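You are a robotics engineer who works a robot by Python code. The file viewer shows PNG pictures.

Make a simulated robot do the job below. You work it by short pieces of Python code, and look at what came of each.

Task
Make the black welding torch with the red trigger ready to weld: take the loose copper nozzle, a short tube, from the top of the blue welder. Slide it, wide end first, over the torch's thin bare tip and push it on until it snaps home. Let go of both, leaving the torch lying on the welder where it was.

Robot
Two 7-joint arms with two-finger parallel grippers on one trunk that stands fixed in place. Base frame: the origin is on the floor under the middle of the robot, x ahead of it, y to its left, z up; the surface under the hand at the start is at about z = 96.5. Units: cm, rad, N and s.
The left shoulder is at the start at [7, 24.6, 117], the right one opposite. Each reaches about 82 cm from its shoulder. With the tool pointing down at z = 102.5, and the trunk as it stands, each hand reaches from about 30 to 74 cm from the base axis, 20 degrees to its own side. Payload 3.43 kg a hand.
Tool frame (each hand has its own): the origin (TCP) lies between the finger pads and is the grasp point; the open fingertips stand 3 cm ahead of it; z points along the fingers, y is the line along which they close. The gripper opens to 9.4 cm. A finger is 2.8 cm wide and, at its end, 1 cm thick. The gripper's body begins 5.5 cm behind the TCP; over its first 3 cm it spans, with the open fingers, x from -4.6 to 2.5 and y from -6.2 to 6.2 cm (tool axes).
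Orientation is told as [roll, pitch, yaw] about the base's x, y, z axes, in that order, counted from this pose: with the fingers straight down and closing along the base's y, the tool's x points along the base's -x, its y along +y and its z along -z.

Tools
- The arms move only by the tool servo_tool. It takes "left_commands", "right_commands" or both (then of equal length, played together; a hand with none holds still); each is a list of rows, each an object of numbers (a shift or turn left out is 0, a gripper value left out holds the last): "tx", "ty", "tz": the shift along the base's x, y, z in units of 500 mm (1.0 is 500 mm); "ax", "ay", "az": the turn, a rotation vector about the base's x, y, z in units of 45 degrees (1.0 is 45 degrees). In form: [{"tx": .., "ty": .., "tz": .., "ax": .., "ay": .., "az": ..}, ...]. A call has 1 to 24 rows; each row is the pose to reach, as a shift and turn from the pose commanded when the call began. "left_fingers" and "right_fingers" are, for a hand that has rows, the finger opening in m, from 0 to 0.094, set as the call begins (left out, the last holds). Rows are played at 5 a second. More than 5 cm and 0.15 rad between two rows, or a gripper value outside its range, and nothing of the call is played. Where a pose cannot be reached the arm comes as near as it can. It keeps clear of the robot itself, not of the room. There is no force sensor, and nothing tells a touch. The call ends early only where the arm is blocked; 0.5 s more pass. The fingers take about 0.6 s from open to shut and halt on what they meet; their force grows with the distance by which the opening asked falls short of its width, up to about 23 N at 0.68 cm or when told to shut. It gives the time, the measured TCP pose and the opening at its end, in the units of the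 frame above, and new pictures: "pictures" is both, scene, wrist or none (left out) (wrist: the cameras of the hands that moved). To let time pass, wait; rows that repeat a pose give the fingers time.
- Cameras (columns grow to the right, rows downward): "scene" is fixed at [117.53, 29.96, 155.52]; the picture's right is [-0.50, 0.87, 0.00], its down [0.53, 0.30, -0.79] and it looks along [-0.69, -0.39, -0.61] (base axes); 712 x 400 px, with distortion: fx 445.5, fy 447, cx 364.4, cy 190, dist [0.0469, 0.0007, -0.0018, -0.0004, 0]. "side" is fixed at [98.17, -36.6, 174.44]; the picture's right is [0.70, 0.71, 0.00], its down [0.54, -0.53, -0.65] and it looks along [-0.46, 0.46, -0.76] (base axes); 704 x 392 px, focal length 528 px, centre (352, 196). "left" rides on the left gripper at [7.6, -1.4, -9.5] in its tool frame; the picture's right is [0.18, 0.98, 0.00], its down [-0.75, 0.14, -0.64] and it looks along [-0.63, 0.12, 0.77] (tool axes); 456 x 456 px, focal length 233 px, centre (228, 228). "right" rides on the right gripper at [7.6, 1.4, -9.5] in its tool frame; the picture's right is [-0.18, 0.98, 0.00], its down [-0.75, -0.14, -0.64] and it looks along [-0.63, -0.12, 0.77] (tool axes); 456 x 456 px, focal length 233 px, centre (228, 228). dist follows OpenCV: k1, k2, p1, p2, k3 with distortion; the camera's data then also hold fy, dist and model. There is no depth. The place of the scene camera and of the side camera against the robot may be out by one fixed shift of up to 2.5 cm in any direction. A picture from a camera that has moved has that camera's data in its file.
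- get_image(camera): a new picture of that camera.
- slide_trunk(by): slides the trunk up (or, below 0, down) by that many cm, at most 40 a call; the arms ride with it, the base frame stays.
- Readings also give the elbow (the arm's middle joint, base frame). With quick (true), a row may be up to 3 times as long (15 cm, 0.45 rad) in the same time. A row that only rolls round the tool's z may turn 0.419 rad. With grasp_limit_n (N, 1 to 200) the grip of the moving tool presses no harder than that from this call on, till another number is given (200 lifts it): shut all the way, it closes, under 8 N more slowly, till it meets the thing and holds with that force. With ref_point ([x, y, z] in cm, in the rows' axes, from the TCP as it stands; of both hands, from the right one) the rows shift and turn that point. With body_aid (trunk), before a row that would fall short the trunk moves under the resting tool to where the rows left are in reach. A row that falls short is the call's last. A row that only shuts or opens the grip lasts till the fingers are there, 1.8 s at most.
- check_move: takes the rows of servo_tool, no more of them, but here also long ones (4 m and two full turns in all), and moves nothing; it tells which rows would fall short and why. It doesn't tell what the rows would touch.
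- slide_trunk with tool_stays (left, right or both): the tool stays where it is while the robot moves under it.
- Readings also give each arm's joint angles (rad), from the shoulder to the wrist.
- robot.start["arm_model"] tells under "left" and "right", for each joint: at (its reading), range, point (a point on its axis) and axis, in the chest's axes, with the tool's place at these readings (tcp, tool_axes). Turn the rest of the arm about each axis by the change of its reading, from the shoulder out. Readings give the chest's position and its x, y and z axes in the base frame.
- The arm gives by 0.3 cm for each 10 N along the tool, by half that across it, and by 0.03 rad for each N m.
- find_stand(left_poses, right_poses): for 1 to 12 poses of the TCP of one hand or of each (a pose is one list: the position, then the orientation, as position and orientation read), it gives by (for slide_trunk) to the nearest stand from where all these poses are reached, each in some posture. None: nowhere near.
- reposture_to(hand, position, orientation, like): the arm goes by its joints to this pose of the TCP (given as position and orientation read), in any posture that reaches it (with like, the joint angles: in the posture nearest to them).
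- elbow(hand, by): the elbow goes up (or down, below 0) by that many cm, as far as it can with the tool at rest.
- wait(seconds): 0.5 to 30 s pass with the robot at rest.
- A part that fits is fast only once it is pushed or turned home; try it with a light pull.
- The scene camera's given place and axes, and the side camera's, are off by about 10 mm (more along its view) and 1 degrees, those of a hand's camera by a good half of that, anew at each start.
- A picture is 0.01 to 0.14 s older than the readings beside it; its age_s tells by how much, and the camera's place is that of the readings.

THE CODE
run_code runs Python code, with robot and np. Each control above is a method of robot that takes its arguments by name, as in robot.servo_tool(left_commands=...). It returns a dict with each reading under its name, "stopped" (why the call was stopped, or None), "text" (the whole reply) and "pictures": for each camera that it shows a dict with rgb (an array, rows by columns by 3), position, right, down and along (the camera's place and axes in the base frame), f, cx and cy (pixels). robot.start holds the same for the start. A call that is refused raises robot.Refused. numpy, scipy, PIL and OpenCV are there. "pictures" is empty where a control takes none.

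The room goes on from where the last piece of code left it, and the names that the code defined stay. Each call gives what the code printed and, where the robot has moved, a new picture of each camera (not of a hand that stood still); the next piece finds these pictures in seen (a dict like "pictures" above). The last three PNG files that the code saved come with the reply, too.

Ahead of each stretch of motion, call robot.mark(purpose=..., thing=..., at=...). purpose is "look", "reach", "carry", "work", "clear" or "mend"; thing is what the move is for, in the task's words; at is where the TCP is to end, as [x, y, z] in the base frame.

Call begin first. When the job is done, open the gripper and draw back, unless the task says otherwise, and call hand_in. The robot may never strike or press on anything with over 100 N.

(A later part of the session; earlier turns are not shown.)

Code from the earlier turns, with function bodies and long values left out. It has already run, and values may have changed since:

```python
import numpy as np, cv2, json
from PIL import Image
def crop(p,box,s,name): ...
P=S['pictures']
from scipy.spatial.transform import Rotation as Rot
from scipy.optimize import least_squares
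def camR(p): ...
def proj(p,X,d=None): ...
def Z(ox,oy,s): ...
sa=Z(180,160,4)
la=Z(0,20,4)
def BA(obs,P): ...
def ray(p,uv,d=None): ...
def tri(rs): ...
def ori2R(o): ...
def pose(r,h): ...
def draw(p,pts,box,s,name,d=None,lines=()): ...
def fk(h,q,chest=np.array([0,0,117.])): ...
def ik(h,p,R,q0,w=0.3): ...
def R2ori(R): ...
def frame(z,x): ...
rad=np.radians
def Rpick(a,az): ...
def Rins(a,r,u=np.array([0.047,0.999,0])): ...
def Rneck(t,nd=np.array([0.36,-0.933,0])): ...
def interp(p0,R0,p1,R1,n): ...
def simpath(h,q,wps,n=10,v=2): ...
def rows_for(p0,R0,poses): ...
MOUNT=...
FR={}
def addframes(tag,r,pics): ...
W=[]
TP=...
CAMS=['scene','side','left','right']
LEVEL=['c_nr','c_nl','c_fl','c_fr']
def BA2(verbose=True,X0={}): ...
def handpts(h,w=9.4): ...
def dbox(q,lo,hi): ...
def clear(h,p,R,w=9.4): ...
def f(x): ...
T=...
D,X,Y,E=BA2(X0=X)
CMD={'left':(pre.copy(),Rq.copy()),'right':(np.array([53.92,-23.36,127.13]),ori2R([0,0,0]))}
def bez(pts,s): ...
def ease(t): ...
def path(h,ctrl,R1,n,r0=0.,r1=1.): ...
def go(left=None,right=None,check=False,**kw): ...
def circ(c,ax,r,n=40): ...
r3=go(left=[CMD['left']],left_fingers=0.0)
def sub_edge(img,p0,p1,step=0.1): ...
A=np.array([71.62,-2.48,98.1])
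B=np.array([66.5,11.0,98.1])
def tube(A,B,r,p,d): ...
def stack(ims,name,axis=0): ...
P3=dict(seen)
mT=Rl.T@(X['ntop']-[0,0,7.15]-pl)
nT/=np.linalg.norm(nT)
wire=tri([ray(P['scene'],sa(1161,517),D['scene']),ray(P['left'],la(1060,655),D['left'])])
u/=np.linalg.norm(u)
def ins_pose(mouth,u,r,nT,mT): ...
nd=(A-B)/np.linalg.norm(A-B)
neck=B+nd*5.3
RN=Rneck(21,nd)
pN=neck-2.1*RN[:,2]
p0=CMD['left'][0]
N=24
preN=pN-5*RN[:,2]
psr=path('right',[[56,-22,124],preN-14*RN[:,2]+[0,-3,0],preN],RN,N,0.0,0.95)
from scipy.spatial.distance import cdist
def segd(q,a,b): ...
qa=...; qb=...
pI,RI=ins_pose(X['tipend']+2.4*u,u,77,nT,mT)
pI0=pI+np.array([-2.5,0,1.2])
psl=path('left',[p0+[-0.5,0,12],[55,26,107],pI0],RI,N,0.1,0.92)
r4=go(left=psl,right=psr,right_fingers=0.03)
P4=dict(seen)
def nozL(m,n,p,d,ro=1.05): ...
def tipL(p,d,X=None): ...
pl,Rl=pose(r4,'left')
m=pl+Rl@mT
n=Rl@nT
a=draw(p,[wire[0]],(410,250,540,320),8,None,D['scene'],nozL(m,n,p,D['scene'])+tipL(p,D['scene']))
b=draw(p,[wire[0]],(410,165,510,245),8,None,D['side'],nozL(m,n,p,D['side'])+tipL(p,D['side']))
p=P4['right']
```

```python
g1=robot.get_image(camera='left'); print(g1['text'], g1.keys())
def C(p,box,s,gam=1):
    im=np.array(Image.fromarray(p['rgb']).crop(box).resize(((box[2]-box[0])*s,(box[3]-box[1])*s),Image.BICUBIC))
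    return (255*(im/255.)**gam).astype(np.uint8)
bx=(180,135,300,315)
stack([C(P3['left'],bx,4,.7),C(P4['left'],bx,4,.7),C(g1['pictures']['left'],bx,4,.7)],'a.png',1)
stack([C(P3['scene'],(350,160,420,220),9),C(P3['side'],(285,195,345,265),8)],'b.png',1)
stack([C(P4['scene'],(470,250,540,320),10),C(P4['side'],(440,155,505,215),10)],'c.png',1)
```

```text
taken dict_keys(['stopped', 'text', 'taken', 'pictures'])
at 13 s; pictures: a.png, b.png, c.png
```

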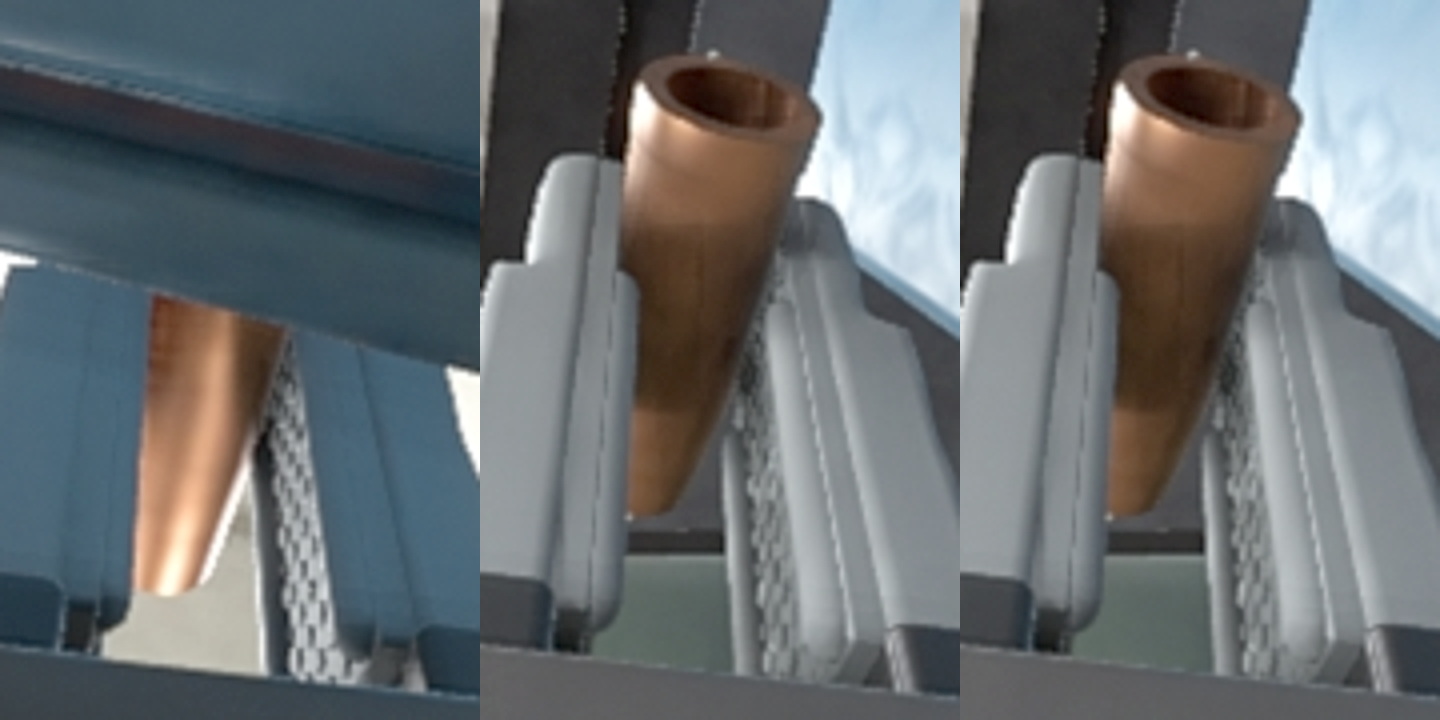

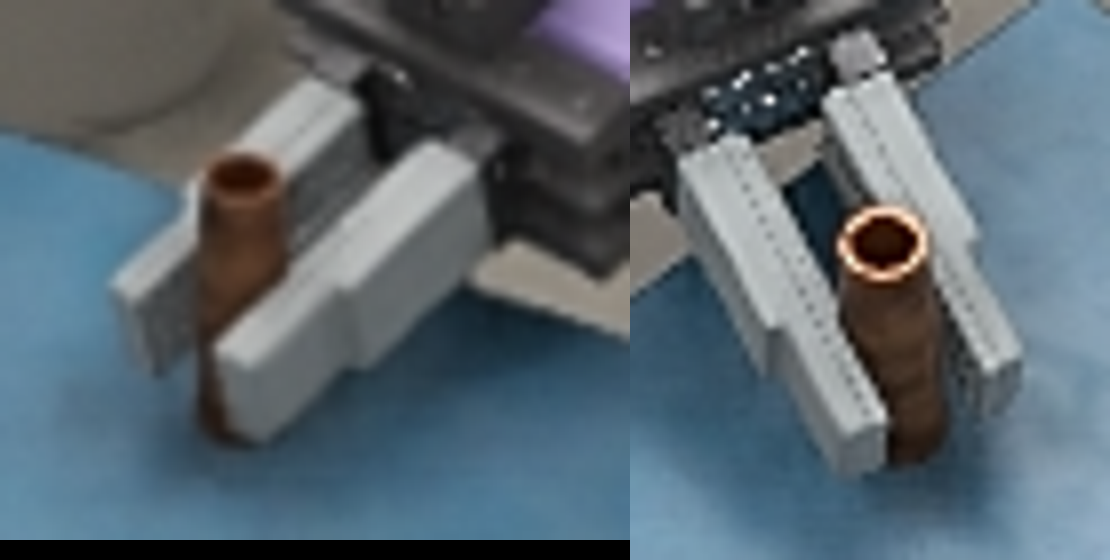

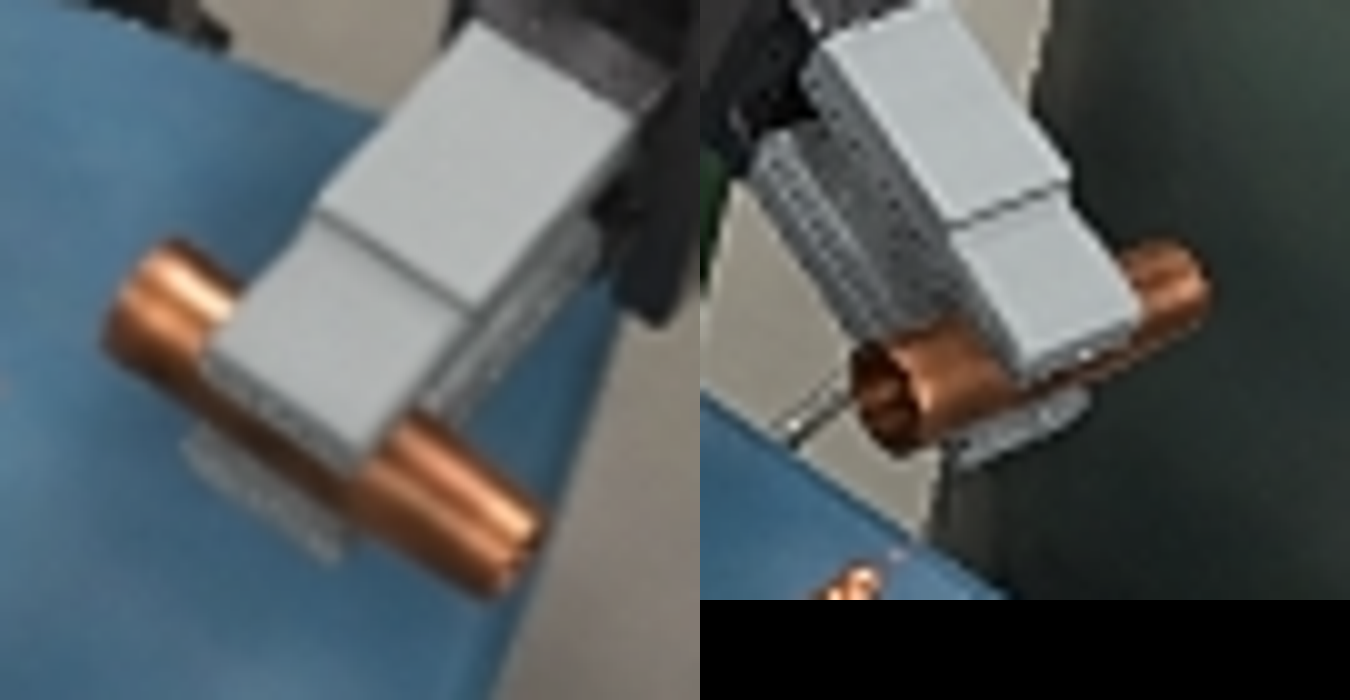

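```python
from scipy.ndimage import map_coordinates, gaussian_filter1d
def edges_on(img,a,b,inward,feat,nseg=3,half=4,ts=(0,1)):
    # a,b pixel ends of a predicted edge; inward: pixel point inside; feat rises going inward
    a=np.array(a);b=np.array(b); t=(b-a)/np.linalg.norm(b-a); nn=np.array([-t[1],t[0]])
    if (inward-a)@nn<0: nn=-nn
    F=feat(img.astype(float)); out=[]; o=np.arange(-half,half+.01,0.1)
    for i in range(nseg):
        s=ts[0]+(ts[1]-ts[0])*np.linspace(i/nseg,(i+1)/nseg,25); c=a+np.outer(s,b-a)
        q=c[:,None,:]+o[None,:,None]*nn
        pr=map_coordinates(F,[q[...,1]-.5,q[...,0]-.5],order=1,mode='nearest').mean(0)
        gr=gaussian_filter1d(pr,6,order=1,mode='nearest'); j=np.argmax(gr)
        out.append((c.mean(0)+o[j]*nn,round(o[j],1),round(gr[j]*10,1)))
    return out
rb=lambda I:I[...,0]-I[...,2]
SIL=[]  # (nameA,nameB,radius name,frame,uv,sigma)
def measure(k,A_,B_,r,feat,ts,nseg=2,half=4):
    c,p,_=FR[k]; d=D[c]+E.get(k,0); mid=proj(p,(A_+B_)/2,d); res=[]
    for L in tube(A_,B_,r,p,d):
        L=np.array(L); L=np.array([L[0]+(L[1]-L[0])*ts[0],L[0]+(L[1]-L[0])*ts[1]])
        a,b=proj(p,L,d); res+=edges_on(p['rgb'],a,b,mid,feat,nseg,half)
    print(k,[(e[1],e[2]) for e in res]); return [e[0] for e in res]
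rbn=lambda I:100*(I[...,0]-I[...,2])/(I.sum(-1)+30)
for k,ts in[('4right',(0.15,0.8)),('0right',(0.1,0.8)),('0left',(0.5,0.85)),('0scene',(0.1,0.85)),('0side',(0.1,0.8)),('1left',(0.1,0.8))]:
    for uv in measure(k,A,B,0.8,rbn if k!='1left' else (lambda I:-I.sum(-1)/3),ts,2,6 if k=='4right' else 3): SIL.append(('nut','bend','rneck',k,uv,0.6))
print()
tipm={}
for k in('0left','0scene','0side','4scene','4side','4left','4right','1left'):
    tipm[k]=measure(k,X['junc'],X['tipend'],0.35,rb,(0.1,0.9),2,6 if k=='4left' else 2.5)
    if k not in('4left','4right'): tipm[k+'b']=measure(k,X['collar']+0.6*u,X['junc'],0.6,rb,(0.15,0.85),1,2.5)
```

```text
4right [(np.float64(5.3), np.float64(2.5)), (np.float64(4.1), np.float64(3.1)), (np.float64(-4.9), np.float64(2.8)), (np.float64(-3.5), np.float64(3.5))]
0right [(np.float64(1.6), np.float64(4.1)), (np.float64(1.1), np.float64(4.2)), (np.float64(0.3), np.float64(3.7)), (np.float64(0.6), np.float64(3.3))]
0left [(np.float64(1.7), np.float64(4.0)), (np.float64(1.3), np.float64(4.0)), (np.float64(-0.2), np.float64(3.2)), (np.float64(0.1), np.float64(3.5))]
0scene [(np.float64(1.4), np.float64(3.6)), (np.float64(1.1), np.float64(4.0)), (np.float64(0.2), np.float64(3.2)), (np.float64(0.4), np.float64(3.2))]
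0side [(np.float64(1.9), np.float64(2.3)), (np.float64(1.5), np.float64(2.4)), (np.float64(0.0), np.float64(2.0)), (np.float64(0.1), np.float64(2.4))]
1left [(np.float64(-0.7), np.float64(63.9)), (np.float64(-0.7), np.float64(81.8)), (np.float64(2.1), np.float64(22.3)), (np.float64(1.0), np.float64(47.6))]

0left [(np.float64(0.3), np.float64(43.3)), (np.float64(0.2), np.float64(43.1)), (np.float64(-0.6), np.float64(41.9)), (np.float64(-0.7), np.float64(34.5))]
0left [(np.float64(0.6), np.float64(43.1)), (np.float64(-0.3), np.float64(52.0))]
0scene [(np.float64(0.2), np.float64(45.7)), (np.float64(0.2), np.float64(50.5)), (np.float64(0.0), np.float64(44.8)), (np.float64(0.1), np.float64(48.1))]
0scene [(np.float64(0.5), np.float64(38.9)), (np.float64(0.3), np.float64(33.0))]
0side [(np.float64(0.1), np.float64(50.1)), (np.float64(0.1), np.float64(50.6)), (np.float64(0.1), np.float64(53.3)), (np.float64(0.1), np.float64(53.5))]
0side [(np.float64(0.2), np.float64(38.2)), (np.float64(0.3), np.float64(42.3))]
4scene [(np.float64(0.2), np.float64(44.6)), (np.float64(0.2), np.float64(48.9)), (np.float64(0.1), np.float64(44.4)), (np.float64(0.1), np.float64(47.6))]
4scene [(np.float64(0.6), np.float64(39.6)), (np.float64(0.3), np.float64(32.9))]
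4side [(np.float64(0.0), np.float64(50.5)), (np.float64(0.1), np.float64(50.9)), (np.float64(0.1), np.float64(53.4)), (np.float64(0.1), np.float64(52.9))]
4side [(np.float64(0.2), np.float64(39.3)), (np.float64(0.3), np.float64(42.3))]
4left [(np.float64(4.2), np.float64(18.6)), (np.float64(4.2), np.float64(18.2)), (np.float64(-4.0), np.float64(18.1)), (np.float64(-3.5), np.float64(27.4))]
4right [(np.float64(0.9), np.float64(22.2)), (np.float64(1.0), np.float64(28.0)), (np.float64(-0.8), np.float64(22.6)), (np.float64(-0.5), np.float64(29.9))]
1left [(np.float64(0.8), np.float64(21.3)), (np.float64(0.9), np.float64(21.3)), (np.float64(-0.9), np.float64(6.0)), (np.float64(-1.0), np.float64(14.4))]
1left [(np.float64(0.9), np.float64(14.7)), (np.float64(1.5), np.float64(6.0))]
at 13 s; pictures: none, as the robot has not moved
```

```python
Image.fromarray(C(P4['left'],(210,140,274,184),18,.6)).save('a.png')
Image.fromarray(C(P4['left'],(205,150,275,275),9,.55)).save('b.png')
```

```text
at 13 s; pictures: a.png, b.png
```

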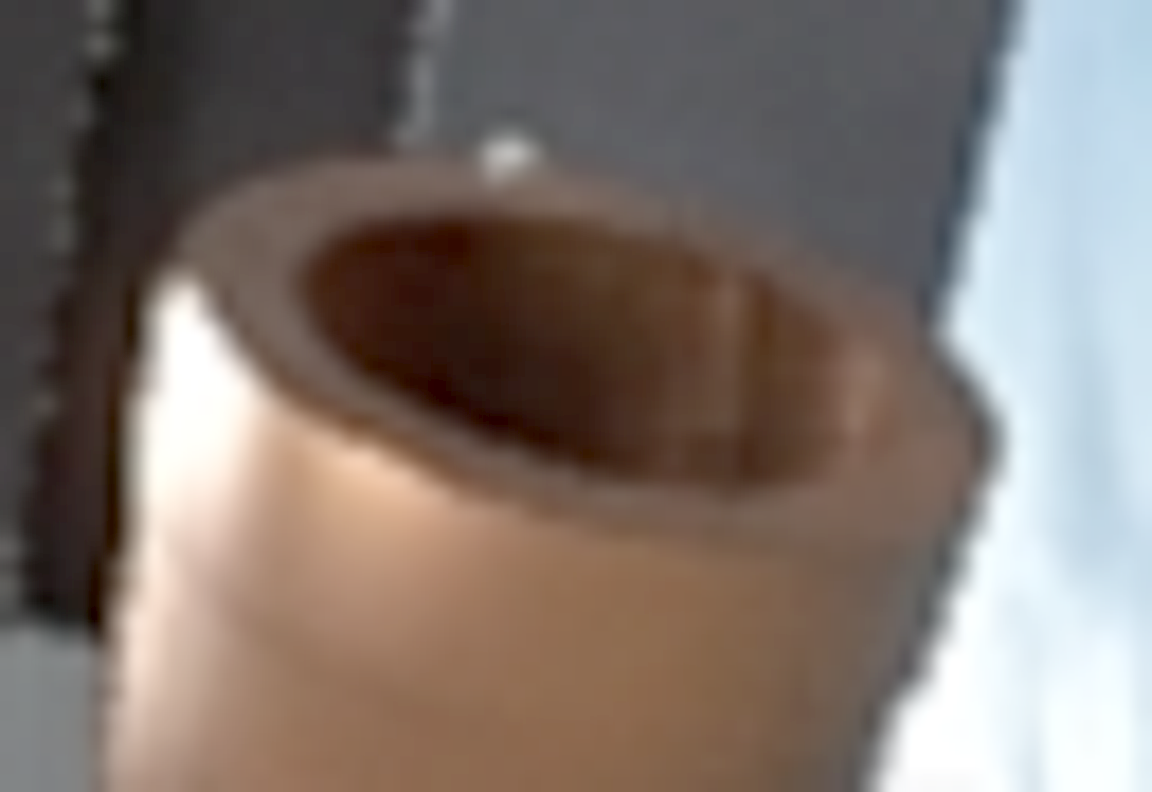

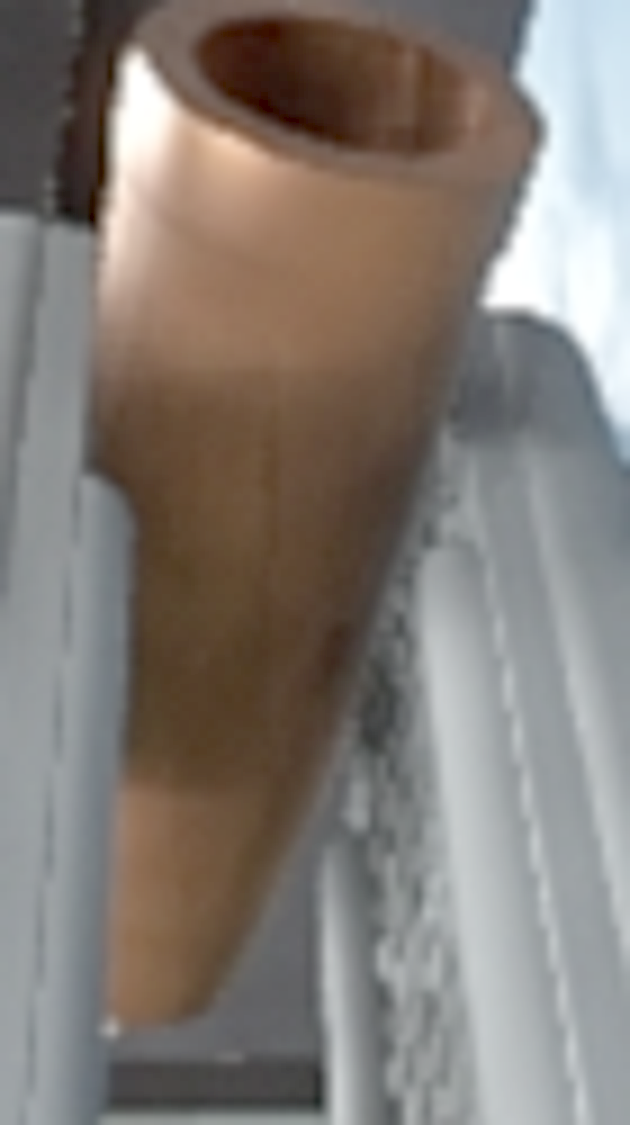

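```python
z=Z(190,0,5)
W+=[('tipend','4left',z(343,496),.5),('wire','4left',z(307,645),.5),('junc','4left',z(446,14),1.2),('wire','0scene',sa(1161,517),.8),('wire','0left',la(1060,655),.8)]
z=Z(40,0,3)
W+=[('c_fl','4right',z(33,386),1.2),('h_f','4right',z(117,428),1.),('h_n','4right',z(1183,806),1.),('collar','4right',z(567,720),.7),('wire','4right',z(526,845),.7)]
W+=[('bend','0left',tuple(proj(P['left'],B,D['left'])),3.),('bend','0scene',tuple(proj(P['scene'],B,D['scene'])),3.)]
for k,v in tipm.items():
    for uv in v:
        if k.startswith('1left'): continue
        SIL.append(('collar','junc','rbrass',k[:-1],uv,0.4) if k.endswith('b') else ('junc','tipend','rtip',k,uv,0.3))
RAD0={'rneck':0.78,'rtip':0.34,'rbrass':0.55,'ro':1.08,'ri':0.78}
def rays(p,uvs,d):
    R=camR(p); c=np.array(p['position'],float)+R.T@d[:3]; R=Rot.from_rotvec(d[3:6]).as_matrix()@R
    uvs=np.array(uvs,float).reshape(-1,2)
    if 'dist' in p:
        K=np.array([[p['f'],0,p['cx']],[0,p['fy'],p['cy']],[0,0,1]]); xy=cv2.undistortPoints(uvs[None],K,np.array(p['dist'])).reshape(-1,2)
    else: xy=(uvs-[p['cx'],p['cy']])/p['f']
    v=np.c_[xy,np.ones(len(xy))]@R; return c,v/np.linalg.norm(v,axis=1)[:,None]
def silres(c,v,a,dirn,r,f):
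    nn=np.cross(v,dirn); s=np.linalg.norm(nn,axis=1); nn/=s[:,None]
    w=a-c; w=w-dirn*(w@dirn); return (np.abs(nn@(a-c))-r)*f/(np.linalg.norm(w)/s)
def rimres(p,d,uvs,m,n,r):
    cur=proj(p,circ(m,n,r,121),d); a=cur[:-1]; t=cur[1:]-a; q=np.array(uvs)[:,None]-a[None]
    s=np.clip((q*t).sum(-1)/(t*t).sum(-1),0,1); dd=np.linalg.norm(q-s[...,None]*t,axis=-1); j=dd.argmin(1); i=np.arange(len(j))
    return (q[i,j,0]*t[j,1]-q[i,j,1]*t[j,0])/np.linalg.norm(t[j],axis=1)
NZ=[]  # (seat, kind, frame, uvs, sigma)
z=Z(210,140,18)
NZ.append(('4','ro','4left',[z(*q) for q in[(172,255),(250,180),(380,155),(600,178),(780,250),(930,335),(1000,440),(940,520),(780,545),(600,525),(400,455),(260,370)]],0.6))
NZ.append(('4','ri','4left',[z(*q) for q in[(300,285),(350,232),(480,212),(650,245),(800,320),(895,420),(830,475),(700,487),(540,455),(400,385)]],0.6))
z=Z(205,150,9); NZ.append(('4','sil','4left',[z(*q) for q in[(112,100),(100,220),(522,200),(487,290),(385,580),(335,730)]],0.7))
z=Z(470,250,10); NZ+=[('4','m','4scene',z(140,288),0.5),('4','t','4scene',z(521,558),0.5)]
z=Z(370,155,10); NZ+=[('4','m','4side',z(887,397),0.5),('4','t','4side',z(1188,272),1.0)]
SEAT={'4':np.array([3.5,0,2.2,0,0.])}
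def seat(s): 
    n=np.array([1,s[3],s[4]]); return s[:3],n/np.linalg.norm(n)
def BA3(verbose=True):
    global D,X,Y,E,RAD,SEAT
    wn=sorted({w[0] for w in W}); tn=list(TP); mv=[k for k in FR if FR[k][0] in('left','right') and any(w[1]==k for w in W)]
    rn=list(RAD0); sn=list(SEAT)
    def un(x):
        D={c:x[6*i:6*i+6] for i,c in enumerate(CAMS)}; o=24
        X=dict(zip(wn,x[o:o+3*len(wn)].reshape(-1,3))); o+=3*len(wn)
        Y=dict(zip(tn,x[o:o+3*len(tn)].reshape(-1,3))); o+=3*len(tn)
        E=dict(zip(mv,x[o:o+6*len(mv)].reshape(-1,6))); o+=6*len(mv)
        Rd=dict(zip(rn,x[o:o+len(rn)])); o+=len(rn)
        return D,X,Y,E,Rd,dict(zip(sn,x[o:].reshape(-1,5)))
    def res(x):
        D,X,Y,E,Rd,St=un(x); rw=[];rt=[];rs=[];rz=[]
        for n,k,uv,sg in W:
            c,p,_=FR[k]; rw.append((proj(p,X[n],D[c]+E.get(k,0))-uv)/sg)
        for n,h,s,k,uv,sg in T:
            c,p,ps=FR[k]; y=Y[n]*[1,s,1]
            rt.append(((proj(MOUNT[h],y,D[c]) if c==h else proj(p,ps[h][0]+ps[h][1]@y,D[c]+E.get(k,0)))-uv)/sg)
        for a,b,r,k,uv,sg in SIL:
            c,p,_=FR[k]; o,v=rays(p,uv,D[c]+E.get(k,0)); dn=X[b]-X[a]
            rs.append(silres(o,v,X[a],dn/np.linalg.norm(dn),Rd[r],p['f'])/sg)
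        for s,kind,k,uv,sg in NZ:
            c,p,ps=FR[k]; m,n=seat(St[s]); d=D[c]
            if c=='left': p=MOUNT['left']
            else: m=ps['left'][0]+ps['left'][1]@m; n=ps['left'][1]@n; d=d+E.get(k,0)
            if kind in('ro','ri'): r=rimres(p,d,uv,m,n,Rd[kind])
            elif kind=='sil': o,v=rays(p,uv,d); r=silres(o,v,m,n,Rd['ro'],p['f'])
            else: r=proj(p,m if kind=='m' else m-7.15*n,d)-uv
            rz.append(r/sg)
        return rw,rt,rs,rz
    def f(x):
        D,X,Y,E,Rd,St=un(x); r=[np.concatenate(a) for a in res(x)]
        for c in CAMS:
            sp,sr=(1.5,0.012) if c in('scene','side') else (0.4,0.008)
            r+=[D[c][:3]/sp,D[c][3:]/sr]
        for n in tn: r.append((Y[n]-TP[n][0])/TP[n][1])
        for k in mv: r+=[E[k][:3]/0.05,E[k][3:]/0.0015]
        zs=np.array([X[n][2] for n in LEVEL]); r.append((zs-zs.mean())/0.1)
        dn=X['tipend']-X['collar']; dn/=np.linalg.norm(dn); r.append(np.cross(X['junc']-X['collar'],dn)/0.005)
        for s in sn: r.append([St[s][1]/0.08,St[s][3]/0.015])
        r.append([(Rd['ro']-1.08)/0.03])
        return np.concatenate(r)
    X0=dict(X); X0.setdefault('wire',wire[0]); X0.setdefault('bend',B)
    x0=np.r_[np.ravel([D[c] for c in CAMS]),np.ravel([X0[n] for n in wn]),np.ravel([Y.get(n,TP[n][0]) for n in tn]),np.ravel([E.get(k,np.zeros(6)) for k in mv]),[RAD0[r] for r in rn],np.ravel([SEAT[s] for s in sn])]
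    s=least_squares(f,x0,loss='soft_l1',x_scale='jac',max_nfev=15); D,X,Y,E,RAD,SEAT=un(s.x); rw,rt,rs,rz=res(s.x)
    Cv=np.linalg.pinv(s.jac.T@s.jac); _,SX,_,_,_,SS=un(np.sqrt(np.diag(Cv)))
    for n in wn: print(n,X[n].round(2),'+-',SX[n].round(2),{w[1]:r.round(1).tolist() for w,r in zip(W,rw) if w[0]==n and np.abs(r).max()>1.5})
    print('T',[(t[0],t[3],r.round(1).tolist()) for t,r in zip(T,rt) if np.abs(r).max()>2])
    print('SIL',[(t[2],t[3],r.round(1).tolist()) for t,r in zip(SIL,rs) if np.abs(r).max()>1.5])
    for t,r in zip(NZ,rz): print(t[:3],r.round(1))
    for c in CAMS: print(c,D[c].round(3))
    for k in mv: print(k,E[k].round(3))
    print({k:round(float(v),3) for k,v in RAD.items()}); print({k:(SEAT[k].round(3),SS[k].round(3)) for k in sn})
import time; t0=time.time(); BA3(); print(time.time()-t0)
```

```text
bend [66.64 11.01 98.18] +- [0.16 0.34 0.13] {}
c_fl [86.98  9.57 96.26] +- [0.11 0.1  0.11] {'0scene': [-1.7, -0.8], '0side': [2.6, -0.6], '1left': [1.4, -2.5]}
c_fr [ 87.   -29.95  96.16] +- [0.11 0.12 0.12] {}
c_nl [46.98  9.55 96.18] +- [0.13 0.09 0.12] {}
c_nr [ 47.13 -30.01  96.17] +- [0.09 0.1  0.13] {'0right': [-1.9, 0.4]}
collar [66.61 13.46 98.24] +- [0.06 0.06 0.06] {}
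h_f [84.15 10.38 96.11] +- [0.08 0.08 0.09] {'0side': [1.9, 0.0], '1left': [-1.1, -1.5]}
h_n [50.02 10.28 95.98] +- [0.07 0.06 0.1 ] {}
junc [66.75 16.59 98.23] +- [0.05 0.06 0.05] {'0side': [-2.0, 0.8]}
low_nl [47.29 29.56 87.11] +- [0.11 0.15 0.16] {'0scene': [-1.8, 0.4], '0side': [-1.8, -0.0], '0left': [2.9, 0.5]}
ntop [ 53.96  -2.02 103.27] +- [0.05 0.04 0.06] {}
nut [71.85 -2.4  98.15] +- [0.11 0.17 0.12] {'0side': [-0.8, 1.9]}
screw1 [72.37 -5.83 99.9 ] +- [0.07 0.06 0.09] {}
screw2 [ 77.95 -15.67  99.92] +- [0.08 0.07 0.09] {'0scene': [2.0, -0.0]}
tipend [66.92 20.45 98.21] +- [0.06 0.06 0.06] {'4left': [-1.6, -0.0]}
trig [ 78.51 -10.62  98.92] +- [0.08 0.07 0.11] {}
wire [67.03 21.92 98.18] +- [0.09 0.07 0.07] {}
T [('ftf', '0left', [-0.1, -2.0])]
SIL [('rneck', '4right', [2.2]), ('rneck', '4right', [1.9]), ('rtip', '0left', [1.5])]
('4', 'ro', '4left') [-1.1  0.2 -0.1 -0.5  0.3 -0.4 -0.5  0.   0.2 -0.   0.2  0.2]
('4', 'ri', '4left') [-0.1  1.   0.5  0.4  0.7 -1.3 -0.3 -0.2 -0.1  0.6]
('4', 'sil', '4left') [ 1.6 -0.3  0.1 -0.4 -0.6 -0.2]
('4', 'm', '4scene') [1.2 0.6]
('4', 't', '4scene') [4.4 0.7]
('4', 'm', '4side') [-0.7 -0.8]
('4', 't', '4side') [ 0.3 -0.5]
scene [ 1.597 -0.676  0.621  0.013  0.006 -0.014]
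side [-0.187 -1.444  1.738  0.011  0.004  0.004]
left [-0.242 -0.314  0.474 -0.001 -0.005  0.006]
right [ 0.312 -0.086  0.569 -0.    -0.001 -0.007]
0right [-0.02   0.016 -0.006  0.     0.     0.001]
0left [-0.045  0.052 -0.071  0.     0.001  0.001]
1left [-0.01  -0.019  0.012 -0.     0.     0.   ]
4right [ 0.031 -0.035  0.044 -0.    -0.    -0.001]
4left [ 0.044  0.076  0.054  0.001 -0.    -0.   ]
{'rneck': 0.728, 'rtip': 0.336, 'rbrass': 0.549, 'ro': 1.109, 'ri': 0.794}
{'4': (array([ 3.065e+00, -5.000e-03,  1.764e+00,  2.900e-02, -3.000e-03]), array([0.053, 0.025, 0.093, 0.008, 0.01 ]))}
15.386280059814453
at 13 s; pictures: none, as the robot has not moved
```

```python
mT,nT=seat(SEAT['4']); u=X['tipend']-X['collar']; u/=np.linalg.norm(u); print(u)
A=X['nut'];B=X['bend']; nd=(A-B)/np.linalg.norm(A-B)
def dense(h,w):
    pts=list(handpts(h,w)); m=MOUNT[h]; Rc=camR(m)
    for a in np.linspace(-1.9,1.9,3):
        for b in np.linspace(-1.9,1.9,3):
            for c in np.linspace(0.5,-3.2,3): pts.append(m['position']+Rc.T@[a,b,c])
    for z in np.linspace(-5.5,-11,5):
        for x in np.linspace(-2.5,2.5,4):
            for y in(-6.2,6.2): pts.append([x,y,z])
    for t in np.linspace(0,1,5): pts.append(np.array([9,m['position'][1],-12])*(1-t)+t*np.array([4,0,-14]))
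    return np.array(pts)
for r in(77,85):
  for s in(5.3,7,8.5):
    neck=B+nd*s; RN=Rneck(21,nd*[1,1,0]); pN=neck-2.1*RN[:,2]
    pE,RE=ins_pose(X['collar']+0.3*u,u,r,nT,mT)
    a=pE+dense('left',2.1)@RE.T; b=pN+dense('right',1.6)@RN.T
    print(r,s,neck.round(1),'hands %.1f'%cdist(a,b).min(),clear('left',pE,RE,2.1))
    q=np.array(r4['left_joint angles'])
  for yy in(2.3,-6.7):
    pE,RE=ins_pose(X['tipend']+yy*u,u,r,nT,mT); q,e=ik('left',pE,RE,q); print(q.round(2),e,clear('left',pE,RE,2.1))
pr,Rr=pose(r4,'right'); print(Rr.T@(B+nd*5.3-pr),Rr.T@nd)
# direct lateral position of the neck from the right camera
o,v=rays(MOUNT['right'],[s[4] for s in SIL if s[3]=='4right' and s[2]=='rneck'],D['right'])
for vi in v: print((o+vi*(7.1-o[2])/vi[2]).round(2))
```

```text
[ 0.04520414  0.99896602 -0.00484538]
77 5.3 [68.6  6.1 98.2] hands 3.9 welder 3.7 nozzle 6.8 bottle 13.5
77 7 [69.2  4.5 98.2] hands 5.5 welder 3.7 nozzle 6.8 bottle 13.5
77 8.5 [69.7  3.1 98.2] hands 6.8 welder 3.7 nozzle 6.8 bottle 13.5
[ 1.92  0.87  0.71  1.85 -0.45  0.97  0.41] 0.00048850776225751 welder 6.5 nozzle 15.8 bottle 4.9
[ 1.88  0.63  0.78  1.84 -0.35  1.18  0.33] 0.00025519799701434774 welder 3.7 nozzle 6.8 bottle 13.5
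85 5.3 [68.6  6.1 98.2] hands 4.5 welder 2.5 nozzle 6.8 bottle 13.6
85 7 [69.2  4.5 98.2] hands 6.2 welder 2.5 nozzle 6.8 bottle 13.6
85 8.5 [69.7  3.1 98.2] hands 7.6 welder 2.5 nozzle 6.8 bottle 13.6
[ 1.8   0.88  0.78  1.82 -0.71  1.1   0.46] 0.0005074301919973081 welder 5.4 nozzle 15.8 bottle 5.1
[ 1.76  0.66  0.85  1.82 -0.6   1.31  0.33] 0.00027208087476306934 welder 2.5 nozzle 6.8 bottle 13.6
[ 0.11781251 -0.17827771  7.01248699] [ 0.99996338 -0.00833929  0.00192415]
[5.32 0.43 7.1 ]
[0.75 0.46 7.1 ]
[ 5.28 -1.18  7.1 ]
[ 0.66 -1.12  7.1 ]
at 13 s; pictures: none, as the robot has not moved
```

```python
z=Z(40,0,3); o,v=rays(MOUNT['right'],[z(447,543),z(615,512)],D['right']); print([(o+vi*(2.97-o[2])/vi[2]).round(2) for vi in v])
neck=B+nd*6.0; RN=Rneck(21,nd*[1,1,0]); neck=neck+Rr[:,1]*(-0.12); pN=neck-2.08*RN[:,2]
print(neck,pN,clear('right',pN,RN,2.6))
nT0=np.array([1,0.015,0]); nT0/=np.linalg.norm(nT0)
pI,RI=ins_pose(X['tipend']+2.4*u,u,79,nT0,mT); print(pI)
psl=path('left',[pI],RI,9,0,0.9); psr=path('right',[pN-2.5*RN[:,2],pN],RN,9)
for p,R in psl: print((p+R@mT).round(1),clear('left',p,R,2.1))
print(go(left=psl,right=psr,check=True))
robot.mark(purpose='reach',thing='torch neck (right hand), nozzle onto the line of the tip',at=pN.tolist())
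r5=go(left=psl,right=psr,right_fingers=0.026)
```

```text
[array([ 1.27, -1.68,  2.97]), array([1.29, 1.55, 2.97])]
[68.91574328  5.45339551 98.20713132] [ 68.22096578   5.18337376 100.14897902] welder 0.4 nozzle 6.4 bottle 24.9
[65.43223533 25.9927063  98.47108119]
[64.9 23.3 99.2] welder 7.3 nozzle 19.5 bottle 3.4
[65.1 23.2 99.1] welder 7.2 nozzle 19.0 bottle 3.5
[65.4 23.2 98.9] welder 7.0 nozzle 18.5 bottle 3.8
[65.8 23.1 98.8] welder 6.9 nozzle 17.9 bottle 4.0
[66.1 23.  98.6] welder 6.7 nozzle 17.3 bottle 4.3
[66.5 23.  98.5] welder 6.6 nozzle 16.7 bottle 4.5
[66.7 22.9 98.4] welder 6.4 nozzle 16.2 bottle 4.8
[66.9 22.9 98.3] welder 6.3 nozzle 16.0 bottle 4.9
[67.  22.9 98.2] welder 6.3 nozzle 15.9 bottle 4.9
every row is in reach
left [65.44 26.03 98.5 ] err [0.01 0.04 0.03] [-0.0003  0.0028  0.0005] w 2.05 [1.904, 0.871, 0.716, 1.845, -0.52, 0.993, 0.426] [26.67, 45.77, 121.85]
right [ 68.05   5.21 100.21] err [-0.17  0.03  0.06] [0.0017 0.0012 0.0005] w 2.65 [1.77, -0.18, 1.045, 0.62, 1.66, 1.274, 1.59] [34.82, -17.15, 121.0]
stopped None t 15.5 chest [0.02, 0.11, 117.0]
at 15 s; pictures: scene, right, left, side
```

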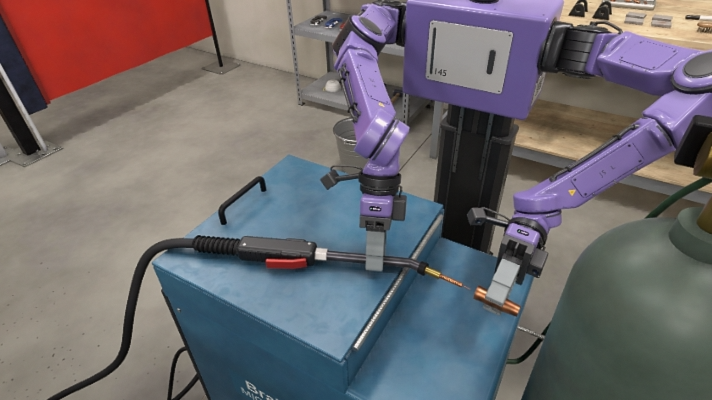

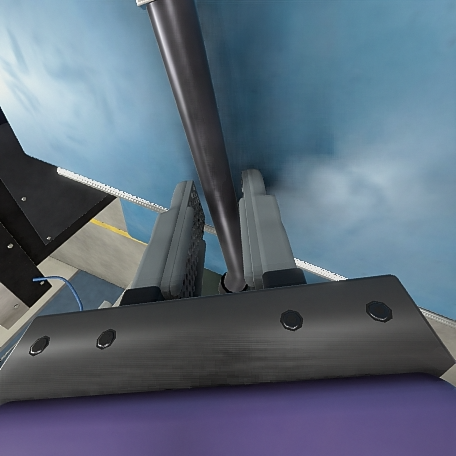

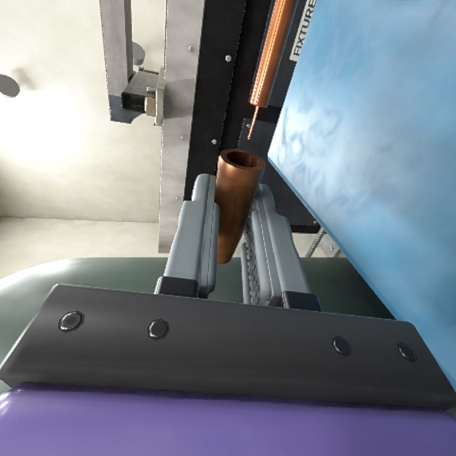

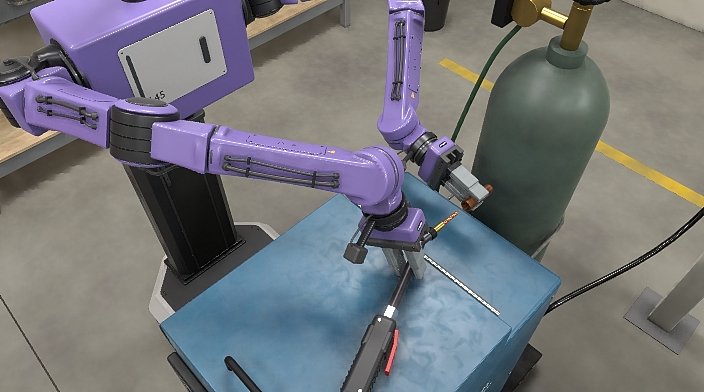

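```python
P5=dict(seen); addframes('5',r5,P5)
def neck_in_right(pic,zz=2.05,xs=(-1.0,8),rr=0.79,y0=0.,half=7):
    m=dict(MOUNT['right']); m['rgb']=pic['rgb']; d=D['right']
    a=np.array([2.0,y0,zz]); b=np.array([7.5,y0,zz]); mid=proj(m,(a+b)/2,d); out=[]
    for L in tube(a,b,rr,m,d):
        e0,e1=proj(m,np.array(L),d); out.append([e[0] for e in edges_on(m['rgb'],e0,e1,mid,rbn,3,half)])
    res=[]
    for p1,p2 in zip(*out):
        o,v=rays(m,[p1,p2],d); ang=[np.arctan2(w[1],w[2]) for w in v]; am=np.mean(ang); dist=rr/np.sin(abs(ang[0]-ang[1])/2)
        vm=v.mean(0); res.append(((o+vm*(zz-o[2])/vm[2]).round(2),round(o[2]+dist*np.cos(am),2)))
    return res,out
res,out=neck_in_right(P5['right']); print(res)
im=C(P5['right'],(120,0,330,300),4)
for e in out[0]+out[1]: cv2.circle(im,(int((e[0]-120)*4),int(e[1]*4)),2,(0,255,0),-1)
Image.fromarray(im).save('a.png')
bx=(180,135,300,315)
stack([C(P4['left'],bx,4,.7),C(P5['left'],bx,4,.7)],'b.png',1)
stack([C(P5['scene'],(340,220,420,290),8),C(P5['side'],(370,230,440,300),8)],'c.png',1)
```

```text
[(array([ 3.19, -0.06,  2.05]), np.float64(1.91)), (array([ 5.21, -0.08,  2.05]), np.float64(1.86)), (array([ 6.81, -0.09,  2.05]), np.float64(1.85))]
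at 15 s; pictures: a.png, b.png, c.png
```

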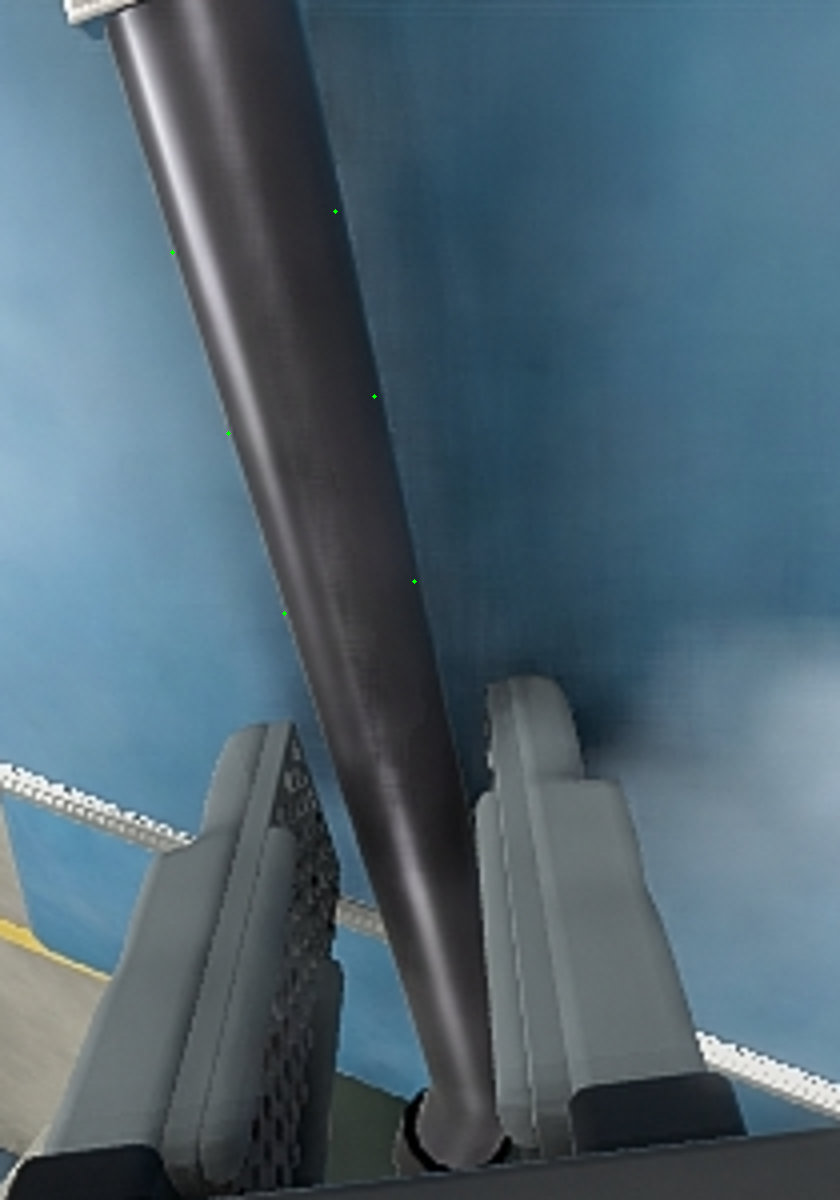

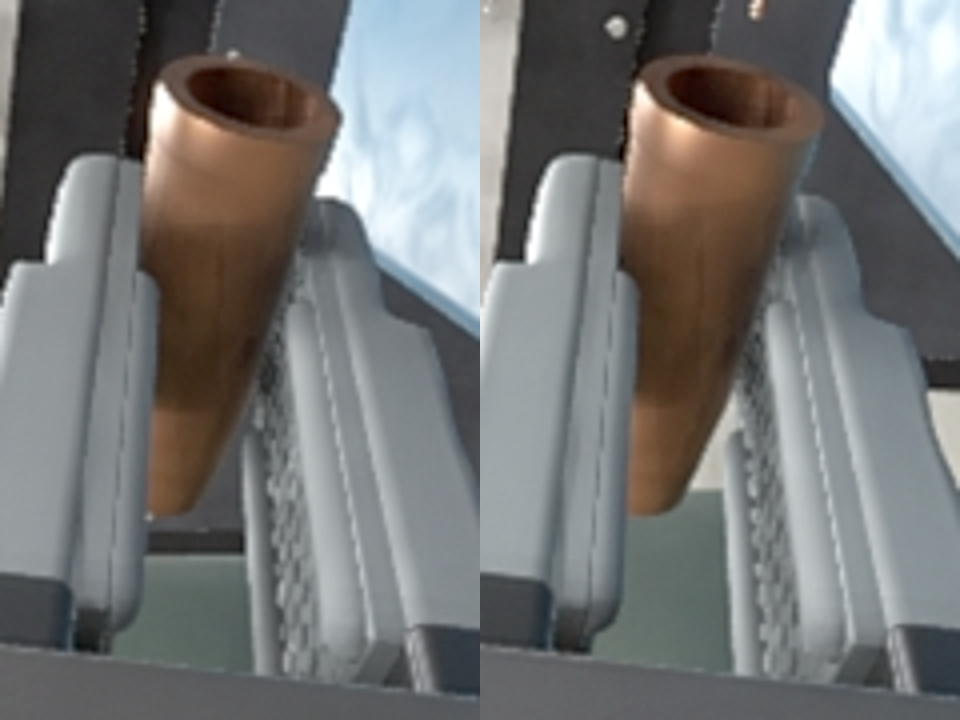

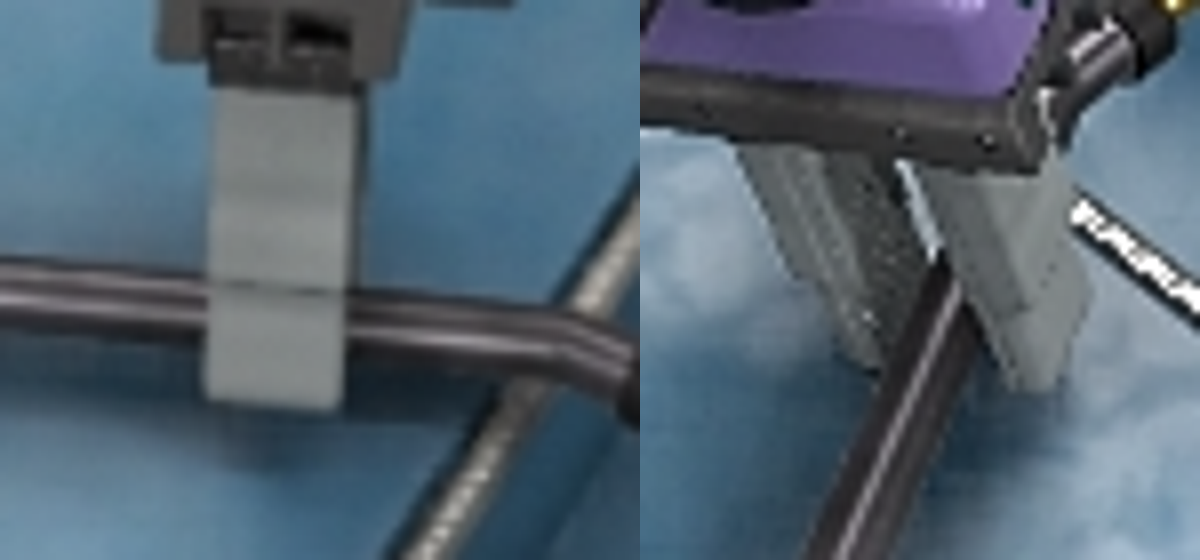

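```python
robot.mark(purpose='reach',thing='torch neck (hold it steady)',at=pN.tolist())
r6=go(right=[CMD['right']]*2,right_fingers=0.0)
```

```text
right [ 68.09   5.25 100.18] err [-0.13  0.07  0.03] [-0.0002  0.0005  0.0015] w 1.66 [1.768, -0.183, 1.045, 0.614, 1.66, 1.276, 1.588] [34.83, -16.81, 121.27]
stopped None t 16.5 chest [0.04, 0.12, 116.99]
at 16 s; pictures: scene, right, side
```

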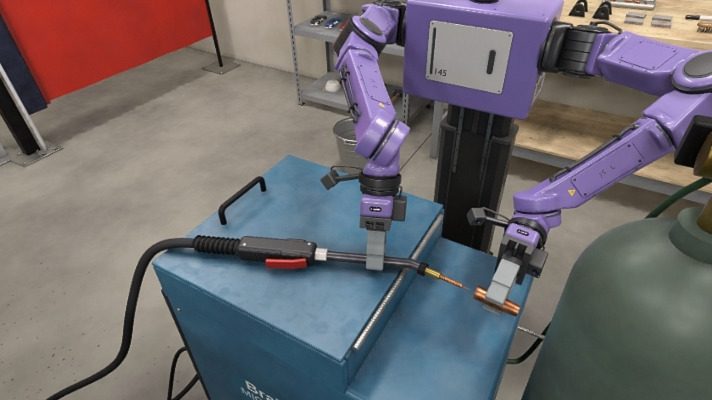

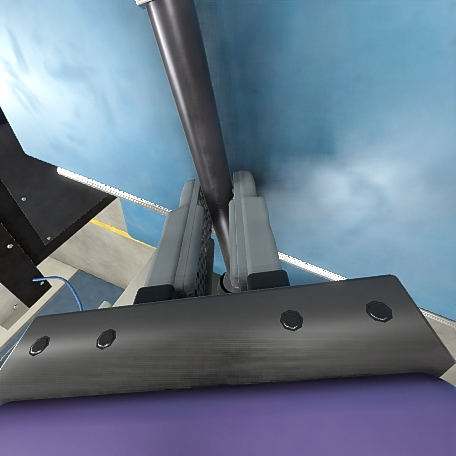

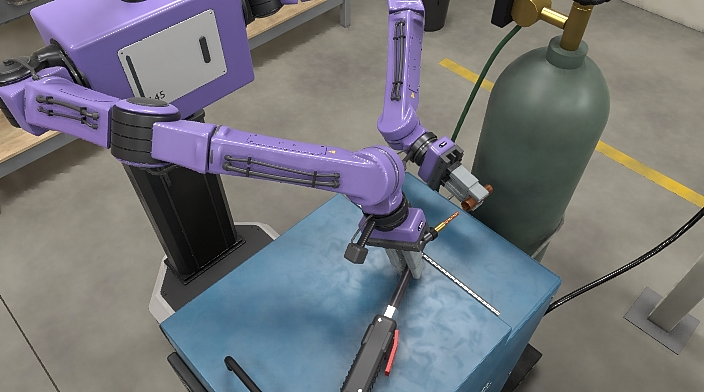

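```python
P6=dict(seen); P6['left']=robot.get_image(camera='left')['pictures']['left']; addframes('6',r6,P6)
print(r6['left_position'],r6['left_orientation'],P6['left']['position'],P5['left']['position'])
def nozL(m,n,p,d,ro=1.11):
    return [circ(m,n,ro),circ(m,n,0.79),circ(m-7.0*n,n,0.89)]+tube(m,m-5.3*n,ro,p,d)
def tipL(p,d):
    return tube(X['junc'],X['tipend'],0.336,p,d)+tube(X['collar']+0.6*u,X['junc'],0.55,p,d)+[circ(X['tipend'],u,0.336),circ(X['junc'],u,0.55)]
def show(r,PP,sb=(410,250,540,330),db=(415,165,505,245)):
    pl,Rl=pose(r,'left'); m=pl+Rl@mT; n=Rl@nT
    ml=dict(MOUNT['left']); ml['rgb']=PP['left']['rgb']; d=D['left']
    p=PP['left']; a=draw(p,[X['wire']],(190,0,310,280),4,None,d,tipL(p,d))
    b=draw(ml,[mT],(190,0,310,280),4,None,d,nozL(mT,nT,ml,d)+[[mT,mT+nT*5]]); stack([a,b,C(p,(190,0,310,280),4)],'a.png',1)
    p=PP['scene']; a=draw(p,[X['wire']],sb,8,None,D['scene'],nozL(m,n,p,D['scene'])+tipL(p,D['scene']))
    p=PP['side']; b=draw(p,[X['wire']],db,8,None,D['side'],nozL(m,n,p,D['side'])+tipL(p,D['side'])); stack([a,b],'b.png')
show(r6,P6)
```

```text
[65.47, 26.04, 98.47] [-1.376, 0.02, 1.529] [ 56.03  18.74 101.82] [ 56.    18.74 101.85]
at 16 s; pictures: a.png, b.png
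```

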